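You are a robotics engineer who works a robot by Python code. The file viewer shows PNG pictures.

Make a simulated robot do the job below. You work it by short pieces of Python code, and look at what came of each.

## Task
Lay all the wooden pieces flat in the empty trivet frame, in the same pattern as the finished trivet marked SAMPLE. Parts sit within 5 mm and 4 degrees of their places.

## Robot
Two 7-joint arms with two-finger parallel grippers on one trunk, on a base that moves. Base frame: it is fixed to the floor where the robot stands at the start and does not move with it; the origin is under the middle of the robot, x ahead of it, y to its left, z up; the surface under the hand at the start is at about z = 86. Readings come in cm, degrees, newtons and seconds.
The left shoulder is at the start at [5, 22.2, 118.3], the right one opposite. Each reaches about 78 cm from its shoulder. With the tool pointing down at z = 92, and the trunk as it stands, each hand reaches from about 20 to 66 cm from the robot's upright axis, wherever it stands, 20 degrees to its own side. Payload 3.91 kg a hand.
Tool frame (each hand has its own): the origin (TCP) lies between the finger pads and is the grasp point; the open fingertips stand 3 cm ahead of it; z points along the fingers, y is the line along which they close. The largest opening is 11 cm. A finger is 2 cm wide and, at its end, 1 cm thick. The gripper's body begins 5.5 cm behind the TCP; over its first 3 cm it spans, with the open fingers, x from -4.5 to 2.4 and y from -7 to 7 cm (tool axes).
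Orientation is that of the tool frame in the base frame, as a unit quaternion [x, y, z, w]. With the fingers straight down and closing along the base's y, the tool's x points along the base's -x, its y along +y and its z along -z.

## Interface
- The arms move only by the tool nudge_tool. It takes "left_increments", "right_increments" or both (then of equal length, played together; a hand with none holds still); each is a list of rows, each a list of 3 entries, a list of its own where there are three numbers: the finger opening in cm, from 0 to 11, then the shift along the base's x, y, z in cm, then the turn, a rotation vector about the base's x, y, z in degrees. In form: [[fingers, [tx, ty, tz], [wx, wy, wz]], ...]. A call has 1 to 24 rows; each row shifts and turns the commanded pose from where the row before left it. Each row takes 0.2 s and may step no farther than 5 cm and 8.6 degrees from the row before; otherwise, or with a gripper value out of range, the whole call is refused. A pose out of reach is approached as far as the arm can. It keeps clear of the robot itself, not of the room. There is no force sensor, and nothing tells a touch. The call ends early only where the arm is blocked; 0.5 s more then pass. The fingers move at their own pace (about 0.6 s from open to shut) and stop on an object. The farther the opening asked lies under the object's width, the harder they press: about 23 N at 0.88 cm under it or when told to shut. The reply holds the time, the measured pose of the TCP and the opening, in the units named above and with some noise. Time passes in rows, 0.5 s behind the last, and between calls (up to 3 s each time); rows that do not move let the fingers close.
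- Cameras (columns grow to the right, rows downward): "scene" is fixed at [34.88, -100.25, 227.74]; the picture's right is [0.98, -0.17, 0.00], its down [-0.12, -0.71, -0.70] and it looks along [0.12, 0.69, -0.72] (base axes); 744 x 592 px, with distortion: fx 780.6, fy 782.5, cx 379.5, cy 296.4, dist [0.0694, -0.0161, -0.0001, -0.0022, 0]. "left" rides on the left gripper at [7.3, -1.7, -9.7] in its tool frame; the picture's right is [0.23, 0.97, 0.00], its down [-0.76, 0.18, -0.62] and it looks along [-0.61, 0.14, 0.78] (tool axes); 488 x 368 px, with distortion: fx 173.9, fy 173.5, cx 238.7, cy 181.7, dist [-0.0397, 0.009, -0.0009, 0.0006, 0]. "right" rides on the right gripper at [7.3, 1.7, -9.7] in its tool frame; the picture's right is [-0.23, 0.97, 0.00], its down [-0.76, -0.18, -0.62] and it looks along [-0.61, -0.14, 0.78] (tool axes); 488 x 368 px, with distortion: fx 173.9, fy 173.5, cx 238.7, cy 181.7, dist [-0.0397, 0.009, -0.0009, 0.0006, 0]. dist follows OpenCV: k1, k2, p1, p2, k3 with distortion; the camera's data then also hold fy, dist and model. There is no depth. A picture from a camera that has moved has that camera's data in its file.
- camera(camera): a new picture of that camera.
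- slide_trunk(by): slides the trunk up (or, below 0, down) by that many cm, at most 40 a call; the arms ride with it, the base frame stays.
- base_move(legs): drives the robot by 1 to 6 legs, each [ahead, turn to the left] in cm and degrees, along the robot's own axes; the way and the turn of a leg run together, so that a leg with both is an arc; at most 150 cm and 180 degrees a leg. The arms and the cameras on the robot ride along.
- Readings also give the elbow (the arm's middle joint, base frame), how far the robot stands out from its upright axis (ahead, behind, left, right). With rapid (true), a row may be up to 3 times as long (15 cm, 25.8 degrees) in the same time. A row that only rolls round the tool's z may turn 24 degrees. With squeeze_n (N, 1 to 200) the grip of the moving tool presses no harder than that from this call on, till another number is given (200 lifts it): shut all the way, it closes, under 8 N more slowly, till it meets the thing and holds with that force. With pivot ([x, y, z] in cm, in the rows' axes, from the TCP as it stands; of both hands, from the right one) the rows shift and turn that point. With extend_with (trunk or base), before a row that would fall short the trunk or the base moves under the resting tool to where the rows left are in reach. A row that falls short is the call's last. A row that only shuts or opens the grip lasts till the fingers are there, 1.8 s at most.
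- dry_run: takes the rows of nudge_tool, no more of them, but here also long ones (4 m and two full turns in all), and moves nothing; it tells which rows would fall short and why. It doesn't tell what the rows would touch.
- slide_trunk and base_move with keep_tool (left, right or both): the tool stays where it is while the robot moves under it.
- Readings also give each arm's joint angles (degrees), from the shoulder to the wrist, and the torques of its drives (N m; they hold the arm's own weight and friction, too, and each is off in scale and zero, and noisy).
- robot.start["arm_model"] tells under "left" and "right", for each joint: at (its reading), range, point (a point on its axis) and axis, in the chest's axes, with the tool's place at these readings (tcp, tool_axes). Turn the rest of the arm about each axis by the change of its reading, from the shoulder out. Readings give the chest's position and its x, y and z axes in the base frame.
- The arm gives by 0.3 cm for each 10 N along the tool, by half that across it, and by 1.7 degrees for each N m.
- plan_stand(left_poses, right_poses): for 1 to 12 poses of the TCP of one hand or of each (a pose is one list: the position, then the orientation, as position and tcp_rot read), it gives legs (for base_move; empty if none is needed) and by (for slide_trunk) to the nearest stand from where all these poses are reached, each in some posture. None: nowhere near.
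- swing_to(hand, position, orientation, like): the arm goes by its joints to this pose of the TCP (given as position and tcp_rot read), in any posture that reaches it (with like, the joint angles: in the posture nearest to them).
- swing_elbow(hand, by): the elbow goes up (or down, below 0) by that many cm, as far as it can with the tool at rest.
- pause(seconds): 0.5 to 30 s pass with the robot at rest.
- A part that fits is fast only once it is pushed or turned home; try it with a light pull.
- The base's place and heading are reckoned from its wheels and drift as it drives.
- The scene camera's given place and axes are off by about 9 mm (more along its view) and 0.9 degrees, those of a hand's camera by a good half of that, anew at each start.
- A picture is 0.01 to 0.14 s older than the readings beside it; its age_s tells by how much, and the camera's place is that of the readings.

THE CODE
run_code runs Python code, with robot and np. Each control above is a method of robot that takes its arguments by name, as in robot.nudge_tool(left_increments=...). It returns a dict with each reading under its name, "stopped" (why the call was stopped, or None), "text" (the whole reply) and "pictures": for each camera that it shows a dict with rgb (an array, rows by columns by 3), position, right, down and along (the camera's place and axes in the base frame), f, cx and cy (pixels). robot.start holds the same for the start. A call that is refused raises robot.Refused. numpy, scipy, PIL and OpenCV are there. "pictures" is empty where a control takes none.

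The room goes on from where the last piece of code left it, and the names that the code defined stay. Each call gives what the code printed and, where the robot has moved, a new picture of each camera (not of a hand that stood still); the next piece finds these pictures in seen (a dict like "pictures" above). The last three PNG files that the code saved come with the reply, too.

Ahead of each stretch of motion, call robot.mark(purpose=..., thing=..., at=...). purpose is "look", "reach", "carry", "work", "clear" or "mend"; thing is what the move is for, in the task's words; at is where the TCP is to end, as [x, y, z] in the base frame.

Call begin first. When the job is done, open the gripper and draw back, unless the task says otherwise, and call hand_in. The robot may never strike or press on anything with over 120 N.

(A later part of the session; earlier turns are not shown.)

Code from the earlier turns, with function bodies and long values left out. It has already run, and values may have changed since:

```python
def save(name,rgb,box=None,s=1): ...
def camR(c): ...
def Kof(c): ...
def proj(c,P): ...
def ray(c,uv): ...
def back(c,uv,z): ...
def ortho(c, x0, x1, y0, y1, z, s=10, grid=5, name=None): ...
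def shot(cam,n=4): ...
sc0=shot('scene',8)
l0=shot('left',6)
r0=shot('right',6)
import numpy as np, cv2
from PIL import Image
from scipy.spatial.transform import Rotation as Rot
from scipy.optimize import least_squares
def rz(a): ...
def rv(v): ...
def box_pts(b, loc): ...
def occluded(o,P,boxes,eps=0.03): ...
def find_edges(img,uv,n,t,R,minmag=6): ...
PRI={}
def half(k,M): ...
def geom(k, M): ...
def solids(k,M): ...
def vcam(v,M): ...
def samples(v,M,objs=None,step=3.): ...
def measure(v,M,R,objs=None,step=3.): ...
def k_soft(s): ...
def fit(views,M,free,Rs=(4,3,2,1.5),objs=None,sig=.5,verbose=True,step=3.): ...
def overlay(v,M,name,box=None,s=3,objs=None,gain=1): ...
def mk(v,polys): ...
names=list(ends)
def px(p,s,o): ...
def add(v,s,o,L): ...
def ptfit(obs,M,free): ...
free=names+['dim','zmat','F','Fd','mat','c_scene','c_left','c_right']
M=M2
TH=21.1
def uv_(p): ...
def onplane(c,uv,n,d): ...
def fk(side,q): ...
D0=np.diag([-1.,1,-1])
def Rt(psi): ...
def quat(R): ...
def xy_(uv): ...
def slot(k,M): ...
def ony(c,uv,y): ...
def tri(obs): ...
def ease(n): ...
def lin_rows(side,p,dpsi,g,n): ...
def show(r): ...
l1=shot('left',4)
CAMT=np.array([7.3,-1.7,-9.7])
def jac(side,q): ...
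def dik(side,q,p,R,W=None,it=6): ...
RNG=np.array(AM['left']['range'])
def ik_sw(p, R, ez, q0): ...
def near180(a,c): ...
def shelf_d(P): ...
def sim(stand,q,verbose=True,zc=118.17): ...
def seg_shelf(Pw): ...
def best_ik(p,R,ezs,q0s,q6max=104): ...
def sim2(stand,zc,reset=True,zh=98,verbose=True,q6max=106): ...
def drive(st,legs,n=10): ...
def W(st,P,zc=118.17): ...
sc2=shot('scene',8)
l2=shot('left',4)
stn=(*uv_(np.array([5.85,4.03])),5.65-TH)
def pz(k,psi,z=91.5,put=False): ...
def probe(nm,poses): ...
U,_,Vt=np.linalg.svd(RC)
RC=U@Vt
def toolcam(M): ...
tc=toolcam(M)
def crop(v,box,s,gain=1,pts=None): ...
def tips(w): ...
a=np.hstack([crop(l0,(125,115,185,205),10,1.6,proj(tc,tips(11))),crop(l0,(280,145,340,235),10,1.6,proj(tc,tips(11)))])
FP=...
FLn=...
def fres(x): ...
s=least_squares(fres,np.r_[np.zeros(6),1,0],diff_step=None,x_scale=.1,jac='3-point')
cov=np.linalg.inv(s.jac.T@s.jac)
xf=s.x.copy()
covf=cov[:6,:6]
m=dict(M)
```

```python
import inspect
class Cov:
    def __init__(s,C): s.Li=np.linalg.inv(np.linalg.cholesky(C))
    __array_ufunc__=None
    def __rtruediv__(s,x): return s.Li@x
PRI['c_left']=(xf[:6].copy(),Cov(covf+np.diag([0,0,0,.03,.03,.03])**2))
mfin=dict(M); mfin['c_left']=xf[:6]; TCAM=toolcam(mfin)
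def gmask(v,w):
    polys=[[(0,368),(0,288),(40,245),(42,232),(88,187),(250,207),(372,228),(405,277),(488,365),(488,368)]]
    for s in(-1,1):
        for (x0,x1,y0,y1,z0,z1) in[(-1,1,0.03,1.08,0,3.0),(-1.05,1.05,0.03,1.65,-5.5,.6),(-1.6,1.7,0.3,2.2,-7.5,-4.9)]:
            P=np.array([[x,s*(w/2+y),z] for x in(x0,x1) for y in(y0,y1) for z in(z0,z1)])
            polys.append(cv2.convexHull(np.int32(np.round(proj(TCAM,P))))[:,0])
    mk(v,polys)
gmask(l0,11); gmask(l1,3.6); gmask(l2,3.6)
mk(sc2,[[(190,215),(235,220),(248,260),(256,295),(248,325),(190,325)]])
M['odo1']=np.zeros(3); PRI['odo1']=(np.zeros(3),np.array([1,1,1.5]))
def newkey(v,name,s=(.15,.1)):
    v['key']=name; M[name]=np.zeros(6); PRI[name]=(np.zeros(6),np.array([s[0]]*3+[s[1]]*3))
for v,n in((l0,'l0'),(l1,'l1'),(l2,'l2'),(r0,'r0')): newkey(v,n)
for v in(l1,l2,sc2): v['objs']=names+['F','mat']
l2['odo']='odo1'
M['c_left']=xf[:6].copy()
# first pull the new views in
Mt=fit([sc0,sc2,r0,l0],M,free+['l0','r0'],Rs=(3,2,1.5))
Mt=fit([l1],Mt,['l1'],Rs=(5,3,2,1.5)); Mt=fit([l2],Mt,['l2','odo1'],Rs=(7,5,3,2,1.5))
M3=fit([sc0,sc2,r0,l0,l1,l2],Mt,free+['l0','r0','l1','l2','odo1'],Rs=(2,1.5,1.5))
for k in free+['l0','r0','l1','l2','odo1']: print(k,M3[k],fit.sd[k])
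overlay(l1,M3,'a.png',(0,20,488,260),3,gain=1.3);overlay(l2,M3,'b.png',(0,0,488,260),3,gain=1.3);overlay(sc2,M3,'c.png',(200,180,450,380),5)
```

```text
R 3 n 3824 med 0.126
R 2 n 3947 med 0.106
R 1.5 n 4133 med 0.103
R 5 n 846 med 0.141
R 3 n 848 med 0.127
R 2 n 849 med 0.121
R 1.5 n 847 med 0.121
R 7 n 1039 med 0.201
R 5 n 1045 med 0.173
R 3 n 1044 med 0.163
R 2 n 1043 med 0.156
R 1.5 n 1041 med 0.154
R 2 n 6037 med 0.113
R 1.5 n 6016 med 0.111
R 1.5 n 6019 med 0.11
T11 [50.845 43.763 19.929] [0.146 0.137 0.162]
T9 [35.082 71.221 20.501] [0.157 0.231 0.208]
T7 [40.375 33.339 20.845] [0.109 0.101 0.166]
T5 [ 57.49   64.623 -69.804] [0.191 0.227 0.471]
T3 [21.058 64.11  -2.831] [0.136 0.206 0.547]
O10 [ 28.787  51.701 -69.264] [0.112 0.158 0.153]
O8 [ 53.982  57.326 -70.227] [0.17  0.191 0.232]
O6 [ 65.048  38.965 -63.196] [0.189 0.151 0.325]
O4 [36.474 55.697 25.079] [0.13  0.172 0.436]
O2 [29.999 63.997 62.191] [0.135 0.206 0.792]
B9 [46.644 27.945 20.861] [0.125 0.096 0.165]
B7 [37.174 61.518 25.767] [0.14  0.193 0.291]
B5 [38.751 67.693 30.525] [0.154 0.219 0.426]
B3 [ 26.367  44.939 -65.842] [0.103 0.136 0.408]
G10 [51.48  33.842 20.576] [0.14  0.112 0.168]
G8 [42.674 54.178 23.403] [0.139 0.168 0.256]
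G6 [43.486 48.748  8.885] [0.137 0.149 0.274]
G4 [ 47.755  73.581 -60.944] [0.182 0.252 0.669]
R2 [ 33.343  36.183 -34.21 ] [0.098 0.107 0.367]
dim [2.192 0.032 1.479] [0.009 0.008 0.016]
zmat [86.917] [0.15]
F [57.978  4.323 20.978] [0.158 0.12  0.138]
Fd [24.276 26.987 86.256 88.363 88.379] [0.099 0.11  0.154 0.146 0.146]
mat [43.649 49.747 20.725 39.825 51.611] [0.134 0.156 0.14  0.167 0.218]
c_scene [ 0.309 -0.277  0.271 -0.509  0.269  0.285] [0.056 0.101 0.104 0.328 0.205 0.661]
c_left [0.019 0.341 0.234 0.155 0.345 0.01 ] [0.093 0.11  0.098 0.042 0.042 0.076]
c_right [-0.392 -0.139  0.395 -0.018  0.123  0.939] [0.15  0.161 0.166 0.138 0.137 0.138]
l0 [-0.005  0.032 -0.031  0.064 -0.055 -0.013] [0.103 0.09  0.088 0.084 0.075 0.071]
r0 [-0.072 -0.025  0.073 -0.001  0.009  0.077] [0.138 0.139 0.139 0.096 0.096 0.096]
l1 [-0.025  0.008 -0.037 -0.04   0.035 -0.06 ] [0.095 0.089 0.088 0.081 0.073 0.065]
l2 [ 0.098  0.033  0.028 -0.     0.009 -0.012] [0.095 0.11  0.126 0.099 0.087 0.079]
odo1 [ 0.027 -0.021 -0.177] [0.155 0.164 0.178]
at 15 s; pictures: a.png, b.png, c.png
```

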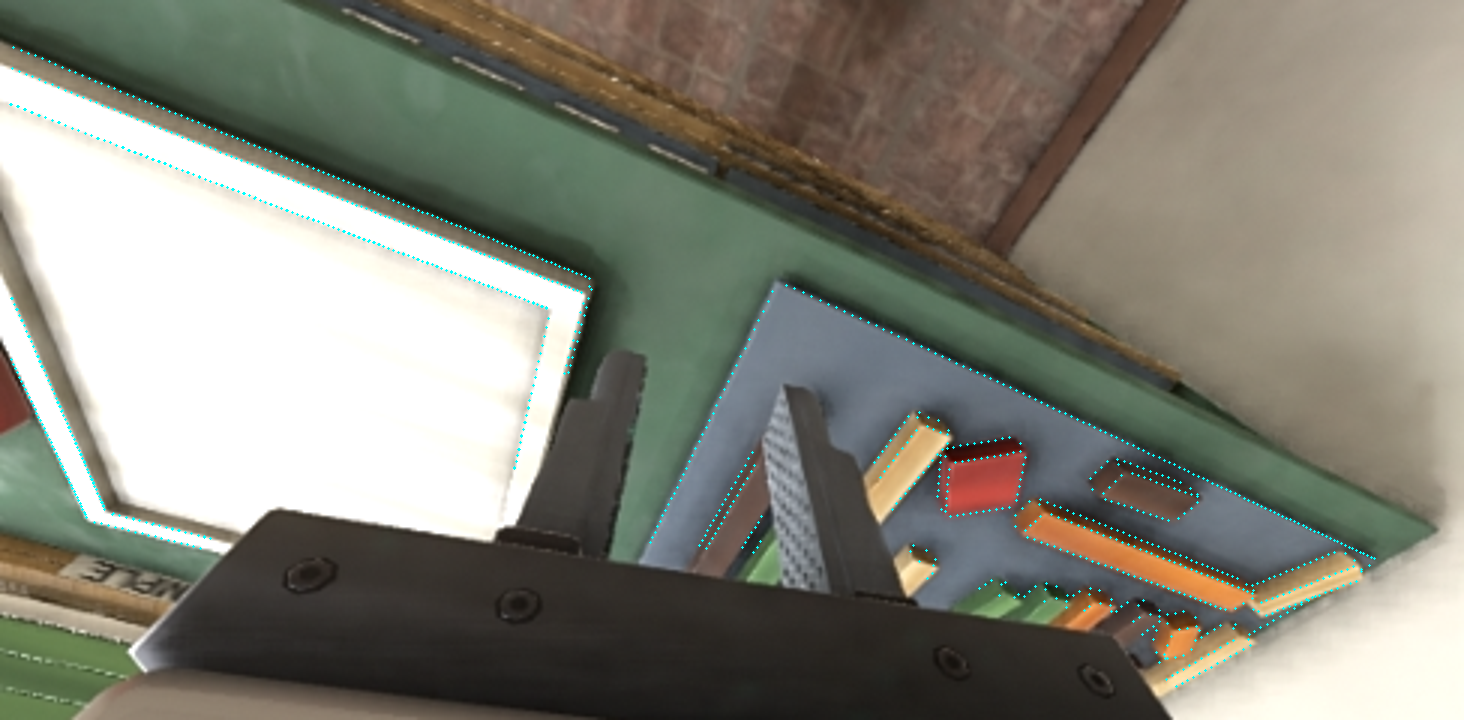

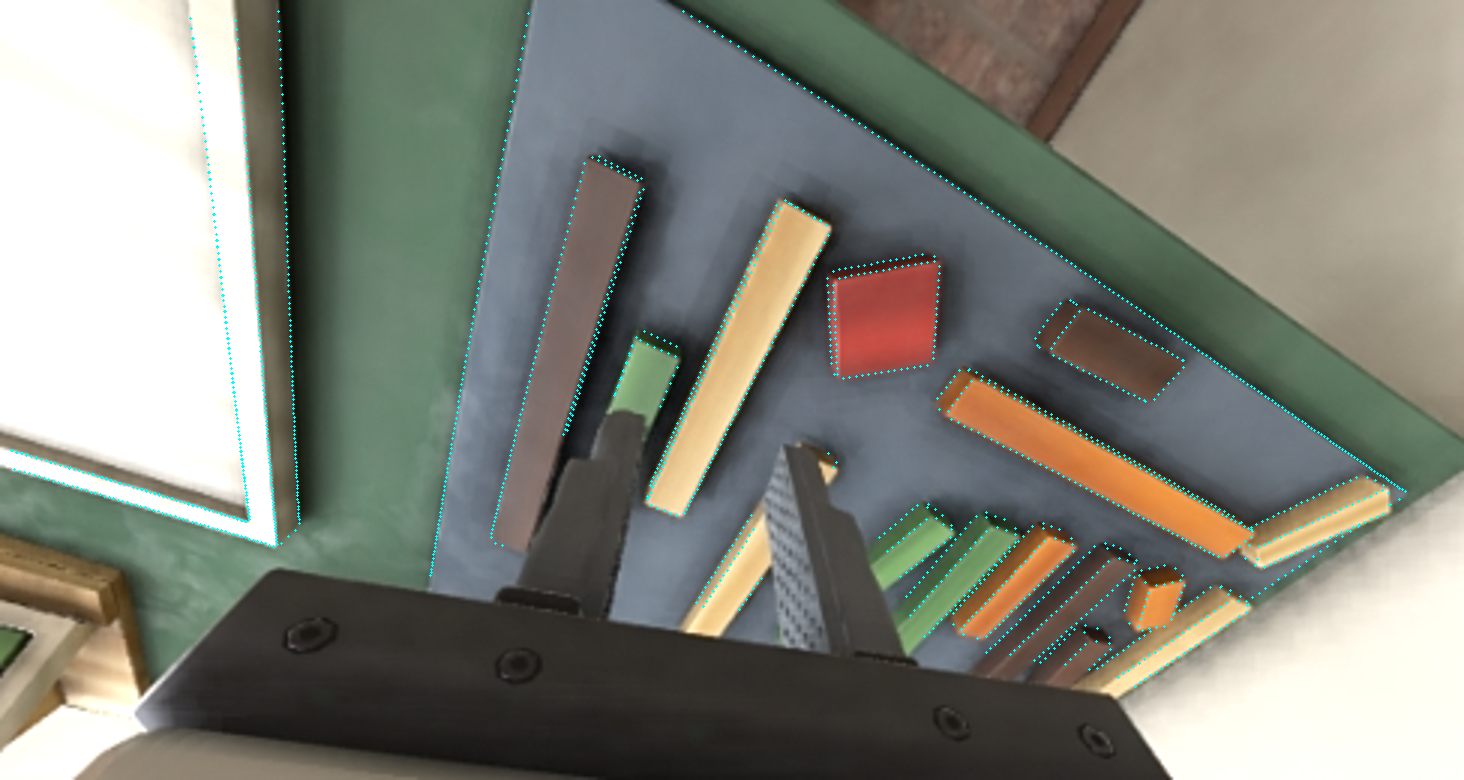

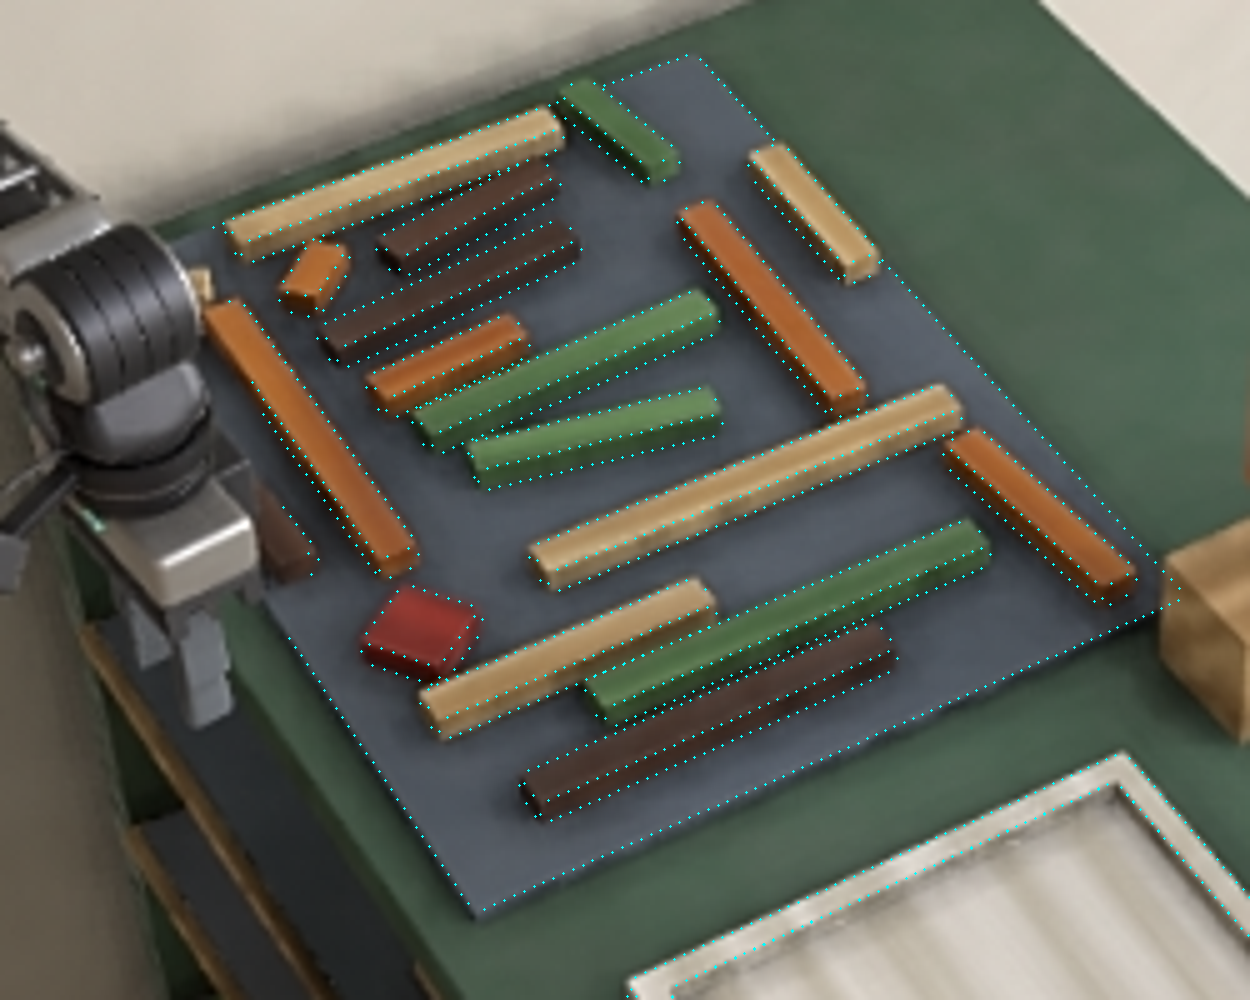

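```python
M3['Fd']=np.array([24.33,26.99,86.4,87.25,88.38])
M=fit([sc0,sc2,r0,l0,l1,l2],M3,free+['l0','r0','l1','l2','odo1'],Rs=(1.5,1.5))
for k in['dim','zmat','F','Fd','c_left','odo1']: print(k,M[k],fit.sd[k])
def need(stand,P,psi,lean=0,zc=118.2):
    C=np.r_[xy_(stand[:2]),zc]; Rb=rz(stand[2]+TH)
    R=Rt(psi-stand[2])@rv([0,lean,0]); p=(P-C)@Rb
    wr=p-R[:,2]*19-[5,22.22,0]; D=np.linalg.norm(wr); ha=np.degrees(np.arccos(min(1,D/58.72)))
    return D,np.degrees(np.arctan2(wr[1],wr[0]))+ha
for h in(-33,-36,-39,-42):
    st=(7.0,1.7,h); print(h,'shoulder',uv_(W(st,[5,22.2,0])).round(1))
    print('  pick',' '.join('%s %.1f/%.0f'%(k,*need(st,np.r_[M[k][:2],91],M[k][2]-TH)) for k in['G4','T5','O6','O8','T9','T3','O10','O2','B3','R2','T7']))
    print('  put ',' '.join('%s %.1f/%.0f'%(k,*need(st,np.r_[slot(k,M)[:2],92],0)) for k in['T11','O10','T9','O8']))
```

```text
R 1.5 n 5580 med 0.114
R 1.5 n 5545 med 0.113
dim [2.192 0.032 1.478] [0.009 0.008 0.016]
zmat [86.918] [0.15]
F [57.979  4.32  20.979] [0.158 0.12  0.138]
Fd [24.281 26.99  86.264 87.33  88.386] [0.099 0.11  0.154 0.15  0.146]
c_left [0.014 0.335 0.233 0.157 0.345 0.009] [0.093 0.111 0.098 0.042 0.042 0.077]
odo1 [ 0.035 -0.028 -0.168] [0.155 0.164 0.178]
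-33 shoulder [23.3 17.6]
  pick G4 59.1/68 T5 58.5/60 O6 52.3/55 O8 51.1/81 T9 51.1/108 T3 40.5/140 O10 31.1/133 O2 42.6/125 B3 24.3/139 R2 22.8/111 T7 27.6/93
  put  T11 55.8/13 O10 55.6/-4 T9 54.1/16 O8 53.8/2
-36 shoulder [24.1 16.7]
  pick G4 59.0/72 T5 58.1/68 O6 51.4/61 O8 50.7/87 T9 51.1/113 T3 40.9/144 O10 31.1/139 O2 42.7/129 B3 24.3/145 R2 22.2/118 T7 26.9/98
  put  T11 54.7/19 O10 54.4/2 T9 53.0/22 O8 52.6/8
-39 shoulder [24.9 15.8]
  pick G4 58.9/77 T5 57.8/74 O6 50.6/66 O8 50.3/92 T9 51.3/117 T3 41.4/148 O10 31.3/144 O2 43.0/134 B3 24.4/151 R2 21.8/124 T7 26.1/104
  put  T11 53.5/25 O10 53.2/8 T9 51.8/28 O8 51.5/13
-42 shoulder [25.6 14.9]
  pick G4 58.9/81 T5 57.6/79 O6 49.9/72 O8 50.0/97 T9 51.6/120 T3 41.9/152 O10 31.5/149 O2 43.3/138 B3 24.6/156 R2 21.4/131 T7 25.5/110
  put  T11 52.4/31 O10 52.1/14 T9 50.7/33 O8 50.3/19
at 15 s; pictures: none, as the robot has not moved
```

```python
robot.mark(purpose='reach',thing='longest light wooden piece',at=[47,19,102])
r=robot.base_move(legs=[[0,-19.6]]); print(r['text']); lastr=r
l3=shot('left',4)
print(uv_(np.array(r['chest position'])),r['robot x, y, heading'][2]-TH)
```

```text
clock: 16.2
left_position: [46.74, 18.87, 102.01]
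left_tcp_rot: [-0.116, 0.993, 0.0, -0.001]
left_width: 3.62
left_joint angles: [88.7, 63.7, -82.4, 123.6, -86.8, 95.6, -92.8]
left_joint torques: [9.28, 1.3, 4.71, 0.05, 0.04, -0.04, -0.09]
left_elbow: [36.57, 45.83, 117.8]
right_position: [14.3, -44.5, 105.3]
right_tcp_rot: [0.603, 0.798, 0.0, -0.001]
right_width: 10.99
right_joint angles: [90.1, 119.9, -76.0, 130.7, -80.8, 100.7, -108.4]
right_joint torques: [-0.06, -0.36, 4.96, -0.26, -0.08, 0.31, 0.09]
right_elbow: [-13.8, -41.39, 118.55]
trunk travel left (down, up): [-42.4, 5.9]
robot x, y, heading: [6.19, 4.23, -13.8]
stands out: [40.7, 29.3, 54.3, 54.9]
chest position: [5.94, 4.12, 118.22]
chest axes: [[0.9705, -0.241, 0.0], [0.241, 0.9705, -0.0002], [0.0001, 0.0001, 1.0]]
[7.025 1.705] -34.900000000000006
at 16 s; pictures: scene, right, left
```

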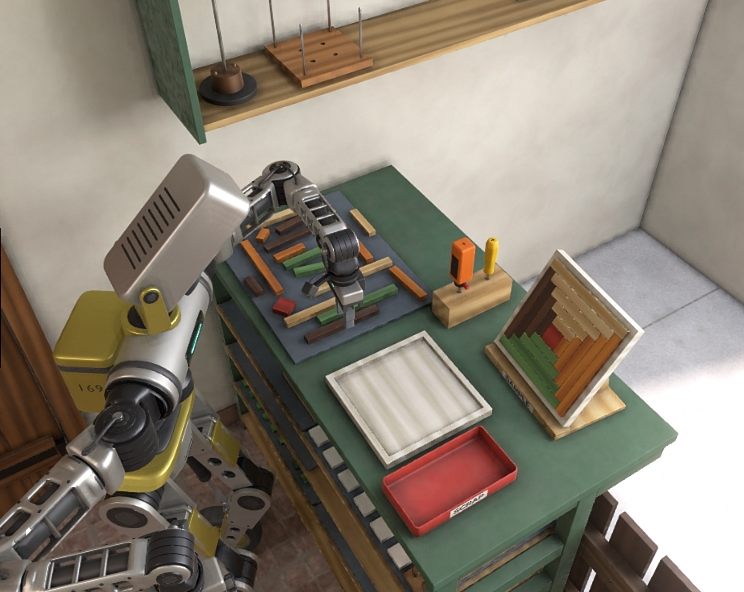

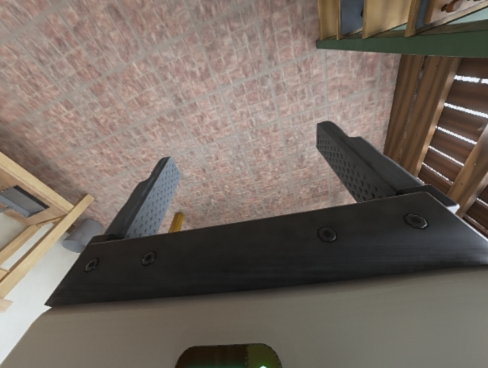

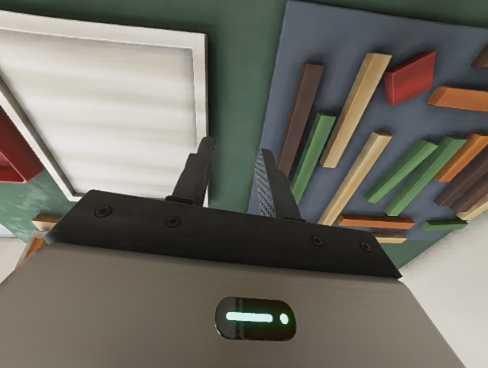

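```python
gmask(l3,3.6); l3['objs']=names+['F','mat']; newkey(l3,'l3')
M['odo0']=np.zeros(3); PRI['odo0']=(np.zeros(3),np.array([1,1,1.5])); M['odo1']=np.zeros(3)
for v in(sc0,sc2,r0,l0,l1): v['odo']='odo0'
p0=PRI['l3']; PRI['l3']=(np.zeros(6),np.ones(6)); Mt=fit([l3],M,['l3'],Rs=(7,5,3,2)); print(Mt['l3']); PRI['l3']=p0
VIEWS=[sc0,sc2,r0,l0,l1,l2,l3]; KEYS=['l0','r0','l1','l2','l3','odo0','odo1']
M=fit(VIEWS,Mt,free+KEYS,Rs=(2,1.5,1.5))
for k in['T11','dim','zmat','F','Fd','c_left']+KEYS: print(k,M[k],fit.sd[k])
overlay(l3,M,'a.png',(0,0,488,260),3,gain=1.1)

HEAD=-13.9; CH=np.array([5.94,4.12,118.22])
def psi_of(R): return np.degrees(np.arctan2(R[1,1],R[0,1]))-90
CUR=dict(p=np.array([46.74,18.87,102.01]),psi=13.3,lean=0.,roll=0.,g=3.6)
def Rof(c): return Rt(c['psi'])@rv([c.get('roll',0),c.get('lean',0),0])
def rows_of(states):
    out=[]; a=CUR
    for b in states:
        w=np.degrees(Rot.from_matrix(Rof(b)@Rof(a).T).as_rotvec()); d=b['p']-a['p']
        assert np.linalg.norm(d)<4.99 and np.linalg.norm(w)<8.59,(d,w)
        out.append([float(b['g']),[float(x) for x in d],[float(x) for x in w]]); a=b
    assert len(out)<=24,len(out)
    return out
def predict(states):
    q=np.array(lastr['left_joint angles'],float); Rb=rz(HEAD); C=np.r_[CH[:2],lastr['chest position'][2]]; a=CUR; Q=[];sd=99
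    for b in states:
        for t in(.33,.67,1):
            c={k:a[k]+(b[k]-a[k])*t for k in a}
            q=dik('left',q,(c['p']-C)@Rb,Rb.T@Rof(c),it=3)
        Q.append(q); sd=min(sd,seg_shelf(fk('left',q)[2]@Rb.T+C)); a=b
    Q=np.array(Q); return dict(q=Q[-1].round(0),margin=np.minimum(Q-RNG[:,0],RNG[:,1]-Q).min(0).round(0),shelf=round(sd,1))
LOG=[]
def run(states,check=True,**kw):
    global lastr
    rows=rows_of(states)
    if check:
        pr=predict(states); print('pred',pr); assert pr['shelf']>7.5 and pr['margin'].min()>0
    r=robot.nudge_tool(left_increments=rows,**kw); lastr=r; show(r)
    CUR.update({k:(v.copy() if hasattr(v,'copy') else v) for k,v in states[-1].items()})
    R=Rot.from_quat(r['left_tcp_rot']).as_matrix()
    e=np.r_[np.array(r['left_position'])-CUR['p'],np.degrees(Rot.from_matrix(R@Rof(CUR).T).as_rotvec())]
    print('   read-cmd',e.round(2)); LOG.append((dict(CUR),r,e))
    if r['stopped']: print(r['text']); raise RuntimeError('stopped')
    return r
def st(**kw):
    c=dict(CUR); c.update(kw); c['p']=np.array(c['p'],float); return c
def travel(b,zc=None,up=(),down=(),v=4.4,w=8.3,a=None):
    # up/down: z steps made straight at either end; between them a smooth arc at height zc
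    a=dict(a or CUR); out=[]
    for dz in up: a=dict(a,p=a['p']+[0,0,dz]); out.append(a)
    e=dict(b,p=b['p']+[0,0,sum(down)])
    n=2
    while True:
        s=ease(n); ds=np.diff(np.r_[0,s]).max()
        if np.linalg.norm(e['p']-a['p'])*ds<=v and np.hypot(e['psi']-a['psi'],e['lean']-a['lean'])*ds<=w: break
        n+=1
    for i,t in enumerate(s):
        c={k:a[k]+(e[k]-a[k])*t for k in a}; c['g']=b['g']
        if zc is not None:
            f=min(1,(i+1)/2.5,(n-1-i)/2.5); f=np.sin(f*np.pi/2); c['p'][2]+=max(0,zc-c['p'][2])*f
        out.append(c)
    for dz in down: e=dict(e,p=e['p']-[0,0,dz]); out.append(e)
    return out
tg=st(p=[*M['T11'][:2],96],psi=M['T11'][2],g=3.4)
sts=travel(tg); print(len(sts),predict(sts),robot.dry_run(left_increments=rows_of(sts))['text'])
```

```text
R 7 n 1485 med 0.178
R 5 n 1482 med 0.168
R 3 n 1483 med 0.159
R 2 n 1480 med 0.154
[-0.049 -0.054  0.119 -0.114 -0.1    0.119]
R 2 n 7038 med 0.121
R 1.5 n 7014 med 0.119
R 1.5 n 7016 med 0.118
T11 [50.724 43.849 20.032] [0.147 0.155 0.204]
dim [2.189 0.03  1.474] [0.009 0.006 0.013]
zmat [86.985] [0.142]
F [57.936  4.47  21.081] [0.138 0.126 0.19 ]
Fd [24.233 26.992 86.359 87.419 88.455] [0.097 0.108 0.146 0.142 0.138]
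c_left [-0.01   0.331  0.23   0.157  0.338  0.014] [0.081 0.104 0.098 0.041 0.041 0.076]
l0 [-0.016  0.02  -0.034  0.057 -0.049 -0.024] [0.096 0.086 0.086 0.085 0.074 0.069]
r0 [-0.07  -0.024  0.072 -0.001  0.012  0.076] [0.138 0.139 0.139 0.096 0.096 0.096]
l1 [-0.009  0.003 -0.046 -0.038  0.065 -0.094] [0.087 0.084 0.086 0.081 0.07  0.061]
l2 [ 0.098  0.014  0.012  0.     0.035 -0.044] [0.085 0.107 0.124 0.099 0.085 0.075]
l3 [-0.015  0.023  0.019 -0.001 -0.064  0.081] [0.081 0.105 0.121 0.099 0.084 0.074]
odo0 [-0.013  0.016  0.121] [0.145 0.168 0.173]
odo1 [ 0.005 -0.021 -0.048] [0.167 0.198 0.206]
7 {'q': array([  81.,   93.,  -88.,  103.,  -91.,   84., -137.]), 'margin': array([82., 54., 59., 20., 73., 20., 35.]), 'shelf': np.float64(11.0)} every row is in reach
at 16 s; pictures: scene, a.png
```

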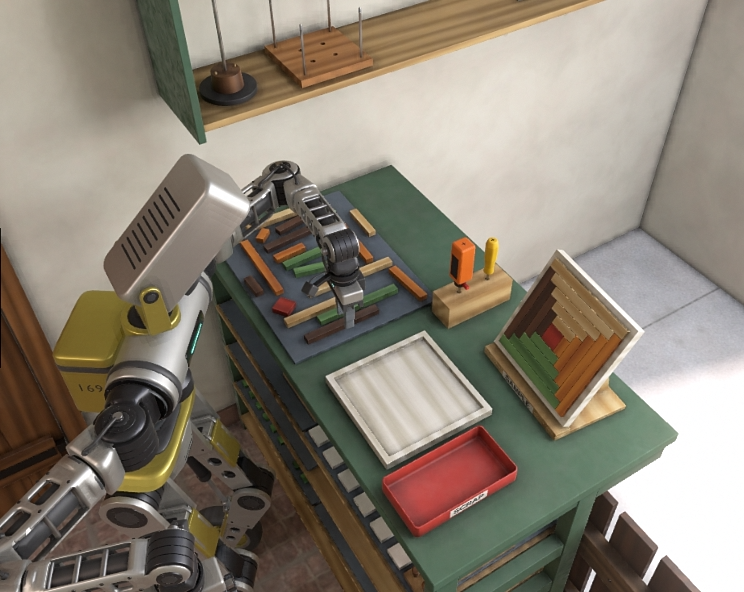

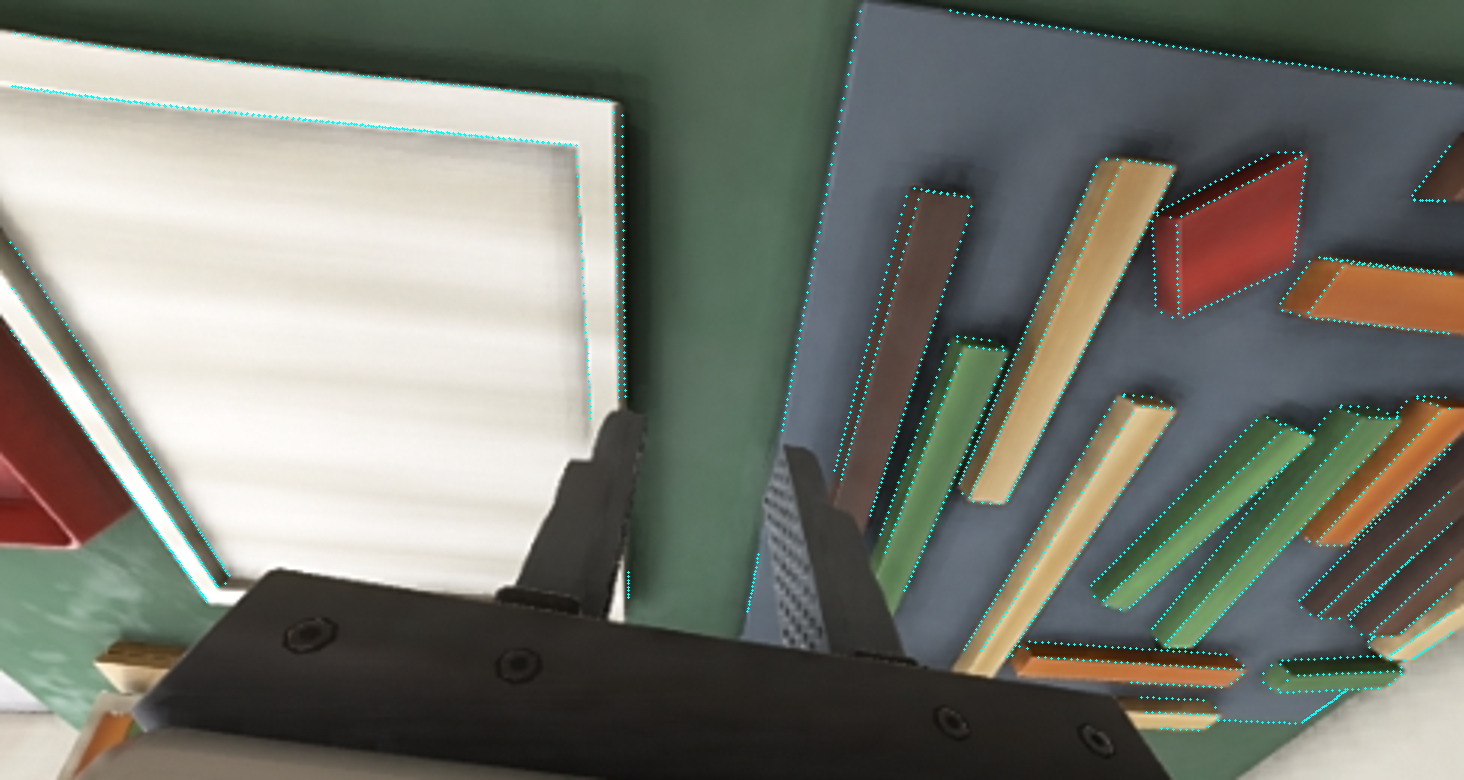

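```python
RCt=camR(TCAM); 
def nomcam(c):
    R=Rof(c); A=RC@R.T
    return dict(position=c['p']+R@CAMT,right=A[0],down=A[1],along=A[2])
NV=[0]
def hview(n=4,w=None,extra=None):
    v=shot('left',n); v['read']={k:v[k].copy() for k in('position','right','down','along')}
    v.update(nomcam(CUR)); v['cmd']=dict(CUR); v['w']=lastr['left_width'] if w is None else w
    gmask(v,v['w']); NV[0]+=1; newkey(v,'v%d'%NV[0],(.25,.12)); v['objs']=list(SCN); v['r']=lastr
    return v
def tool_of(v,M):
    c=vcam(v,M); t=toolcam(M); R=camR(c).T@camR(t); return c['position']-R@t['position'],R
def err_of(v,M):
    p,R=tool_of(v,M); return np.r_[p-v['cmd']['p'],np.degrees(Rot.from_matrix(R@Rof(v['cmd']).T).as_rotvec())]
def read_err(v):
    R=camR(v['read']).T@RC; p=v['read']['position']-R@CAMT
    return np.r_[p-v['cmd']['p'],np.degrees(Rot.from_matrix(R@Rof(v['cmd']).T).as_rotvec())]
SCN=names+['F','mat']
robot.mark(purpose='reach',thing='longest light wooden piece',at=[float(x) for x in (*M['T11'][:2],90.9)])
run(sts)
v4=hview()
M=fit([v4],M,[v4['key']],Rs=(6,4,2,1.5)); print('true-cmd',err_of(v4,M),'camread-cmd',read_err(v4))
overlay(v4,M,'a.png',(0,0,488,260),3,gain=1.1)
```

```text
pred {'q': array([  81.,   93.,  -88.,  103.,  -91.,   84., -137.]), 'margin': array([82., 54., 59., 20., 73., 20., 35.]), 'shelf': np.float64(11.0)}
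stop None | t 18.0 | p [50.56, 43.62, 96.17] w 3.43 | elbow uvz [41.3 41.3] 118.67 | q [77.0, 93.3, -83.4, 102.9, -90.6, 83.9, -136.6] | chest z 118.22
   read-cmd [-0.16 -0.23  0.17  0.03  0.47 -0.33]
R 6 n 1826 med 0.272
R 4 n 1813 med 0.222
R 2 n 1796 med 0.198
R 1.5 n 1786 med 0.193
true-cmd [-0.363 -0.264  0.156 -0.075  0.319 -0.287] camread-cmd [-0.203 -0.276  0.245 -0.073  0.369 -0.382]
at 18 s; pictures: scene, left, a.png
```

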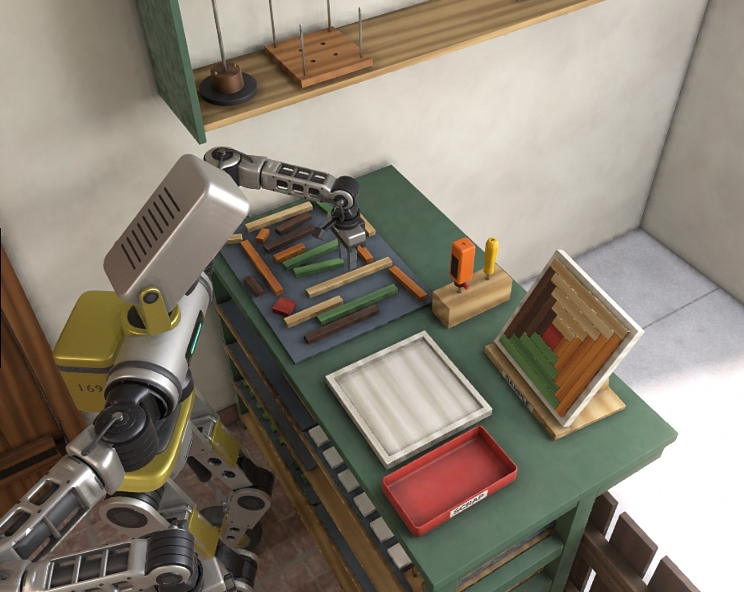

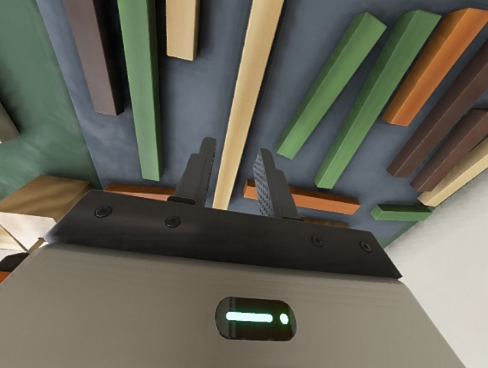

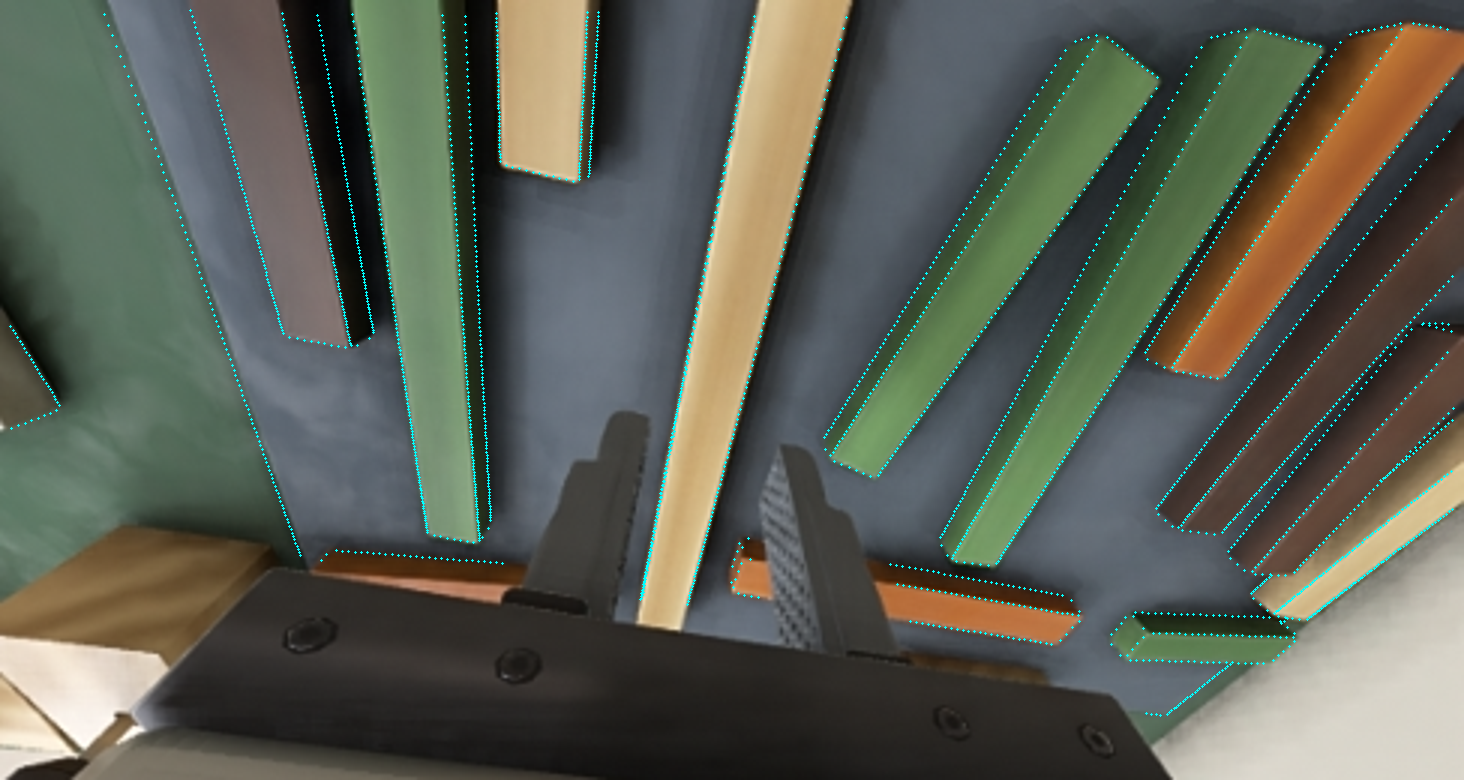

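```python
def use_read(v):
    global M
    c=vcam(v,M); v.update({k:a.copy() for k,a in v['read'].items()})
    k=v['key']; M[k]=np.zeros(6); c0=vcam(v,M); R0=camR(c0)
    M[k]=np.r_[np.degrees(Rot.from_matrix((camR(c)@R0.T).T).as_rotvec()),R0@(c['position']-c0['position'])]
    PRI[k]=(np.zeros(6),np.array([.15]*3+[.1]*3))
use_read(v4); VIEWS.append(v4); KEYS.append(v4['key'])
M=fit(VIEWS,M,free+KEYS,Rs=(1.5,1.5))
for k in['T11','dim','zmat','F','Fd','c_left']+KEYS: print(k,M[k],fit.sd[k])
E=err_of(v4,M); print(E)
DEPTH=.6
def zgrasp(): return M['zmat'][0]+M['dim'][2]-DEPTH+3
def corr(p,psi,E,lean=0.,g=None):
    # command that puts the true tool at p, psi given the true-minus-commanded error E
    R=rv(E[3:]).T@Rt(psi)@rv([0,lean,0]); a=psi_of(R)
    for i in range(3):
        d=np.degrees(Rot.from_matrix(Rt(a).T@R).as_rotvec()); a-=d[2]
    a=psi+(a-psi+180)%360-180
    return dict(p=np.array(p,float)-E[:3],psi=a,roll=d[0],lean=d[1],g=CUR['g'] if g is None else g)
def line(b,fr,a=None):
    a=a or CUR; return [dict({k:a[k]+(b[k]-a[k])*t for k in a},g=b['g']) for t in fr]
tg=corr([*M['T11'][:2],zgrasp()+.1],M['T11'][2],E); print(tg)
run(line(tg,[.35,.7,.92,1]))
v5=hview()
M=fit([v5],M,[v5['key']],Rs=(6,4,2,1.5)); print('true-cmd',err_of(v5,M),'camread-cmd',read_err(v5))
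overlay(v5,M,'a.png',(0,0,488,260),3,gain=1.1)
```

```text
R 1.5 n 8802 med 0.129
R 1.5 n 8845 med 0.13
T11 [50.856 43.826 19.853] [0.098 0.096 0.151]
dim [2.19  0.05  1.483] [0.007 0.004 0.01 ]
zmat [87.005] [0.119]
F [57.969  4.444 20.948] [0.118 0.113 0.146]
Fd [24.224 26.982 86.39  87.453 88.489] [0.078 0.087 0.123 0.12  0.117]
c_left [-0.031  0.26   0.259  0.175  0.333  0.012] [0.072 0.096 0.093 0.039 0.04  0.076]
l0 [-0.013  0.028 -0.036  0.063 -0.049 -0.017] [0.092 0.083 0.085 0.081 0.073 0.066]
r0 [-0.066 -0.029  0.077 -0.001  0.013  0.075] [0.138 0.139 0.139 0.096 0.096 0.096]
l1 [ 0.018  0.032 -0.042 -0.042  0.074 -0.113] [0.082 0.081 0.084 0.078 0.068 0.059]
l2 [ 0.123  0.031  0.026  0.     0.046 -0.057] [0.08  0.105 0.123 0.099 0.083 0.072]
l3 [ 0.004  0.005  0.09  -0.033  0.003  0.106] [0.073 0.081 0.087 0.079 0.069 0.06 ]
odo0 [0.044 0.102 0.037] [0.13  0.139 0.137]
odo1 [ 0.085  0.029 -0.107] [0.152 0.168 0.179]
v1 [-0.087 -0.072 -0.054  0.04  -0.088  0.005] [0.078 0.082 0.088 0.079 0.066 0.068]
[-0.259 -0.283  0.198 -0.101  0.246 -0.385]
{'p': array([51.115, 44.109, 90.789]), 'psi': np.float64(20.237128991854348), 'roll': np.float64(-0.010293174100422705), 'lean': np.float64(-0.2659213160911191), 'g': 3.4}
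pred {'q': array([  72.,   91.,  -89.,  100.,  -93.,   74., -137.]), 'margin': array([95., 54., 58., 42., 71., 35., 35.]), 'shelf': np.float64(11.1)}
stop None | t 19.2 | p [50.94, 44.04, 91.08] w 3.43 | elbow uvz [42.3 40.5] 117.72 | q [71.6, 91.2, -87.4, 100.1, -92.6, 74.2, -136.6] | chest z 118.22
   read-cmd [-0.18 -0.07  0.29  0.05  0.04 -0.2 ]
R 6 n 1546 med 0.281
R 4 n 1545 med 0.262
R 2 n 1535 med 0.229
R 1.5 n 1526 med 0.217
true-cmd [-0.202 -0.254  0.279 -0.084  0.048 -0.173] camread-cmd [-0.166 -0.259  0.274 -0.04   0.163 -0.194]
at 19 s; pictures: scene, left, a.png
```

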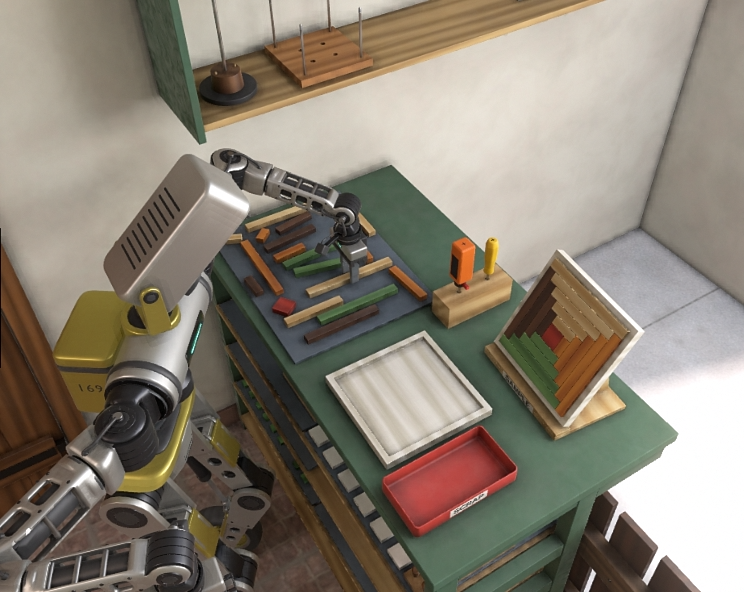

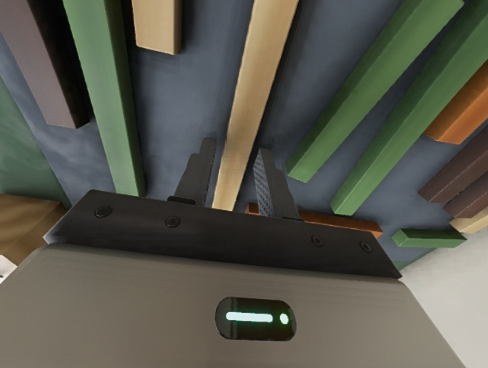

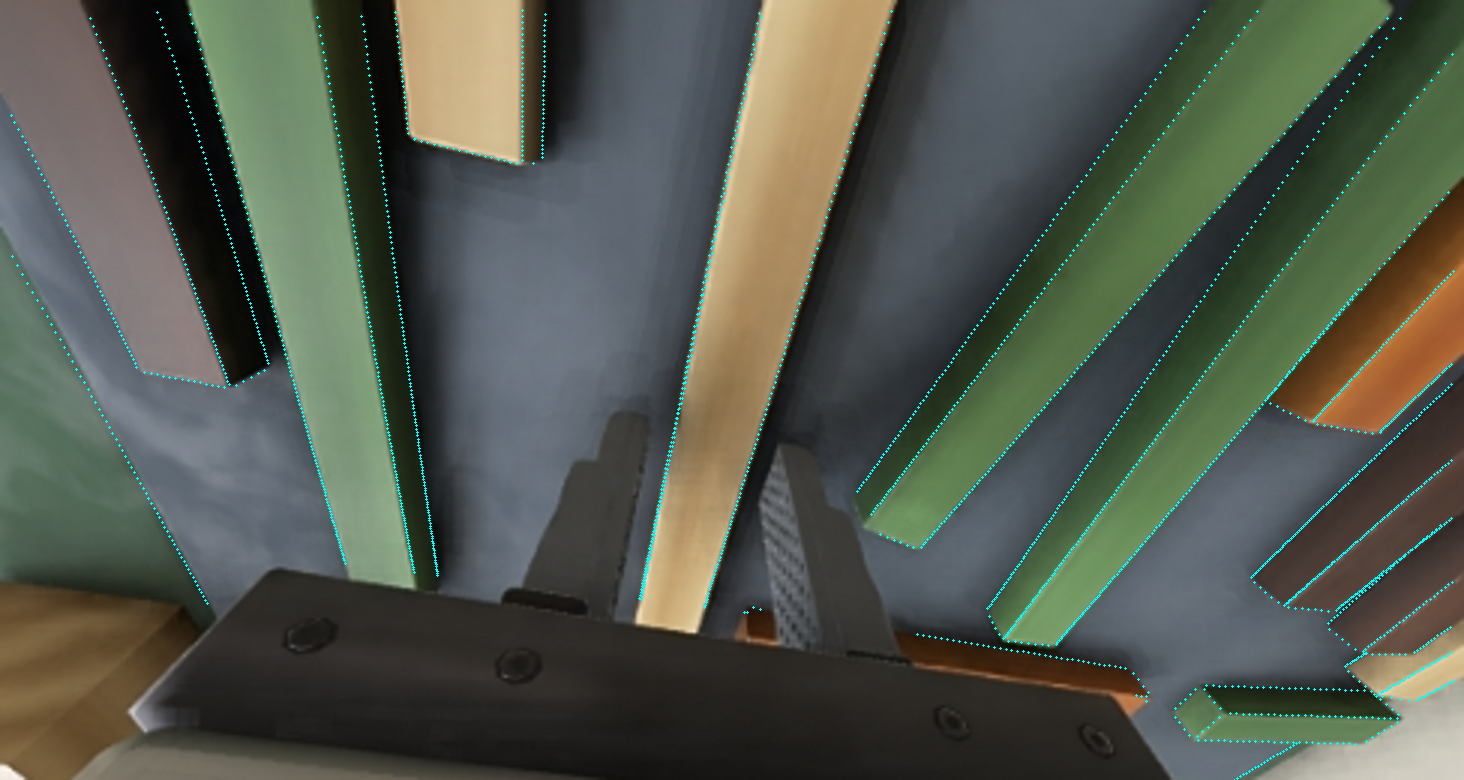

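```python
use_read(v5); VIEWS.append(v5); KEYS.append(v5['key'])
M=fit(VIEWS,M,free+KEYS,Rs=(1.5,1.5),verbose=False)
for k in['T11','dim','zmat','F','Fd','c_left']: print(k,M[k],fit.sd[k])
E=err_of(v5,M); print(E)
def rel(k,p,R):  # piece pose in the tool frame: centre and rotation vector
    c,Rp,h=geom(k,M)[0]; A=R.T@Rp
    if A[0,0]>0: A=A@rz(180)
    return np.r_[(c-p)@R,np.degrees(Rot.from_matrix(A@D0).as_rotvec())]
p,R=tool_of(v5,M); print('piece in tool',rel('T11',p,R))
dz=p[2]-zgrasp(); print(dz)
HELD=rel('T11',p-[0,0,dz],R)
robot.mark(purpose='reach',thing='longest light wooden piece',at=[float(x) for x in p-[0,0,dz]])
a=st(p=CUR['p']-[0,0,dz]); run([a,dict(a,g=1.2)],check=False)
v6=hview()
save('a.png',v6['rgb'],(150,0,350,230),5)
```

```text
T11 [50.891 43.819 19.742] [0.083 0.077 0.137]
dim [2.19  0.057 1.481] [0.007 0.003 0.008]
zmat [87.007] [0.108]
F [57.967  4.429 20.898] [0.111 0.107 0.134]
Fd [24.219 26.977 86.431 87.485 88.518] [0.071 0.079 0.111 0.11  0.107]
c_left [-0.048  0.181  0.251  0.194  0.33   0.008] [0.066 0.092 0.091 0.039 0.039 0.076]
[-0.177 -0.263  0.283 -0.091  0.02  -0.191]
piece in tool [ 0.066 -0.006  3.324 -0.068  0.216  0.305]
0.18421466245754914
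stop None | t 19.9 | p [50.98, 43.96, 90.95] w 2.07 | elbow uvz [42.2 40.6] 117.72 | q [71.4, 91.1, -87.6, 100.0, -92.7, 73.9, -136.6] | chest z 118.22
   read-cmd [-0.14 -0.15  0.34  0.05  0.04 -0.2 ]
at 20 s; pictures: scene, left, a.png
```

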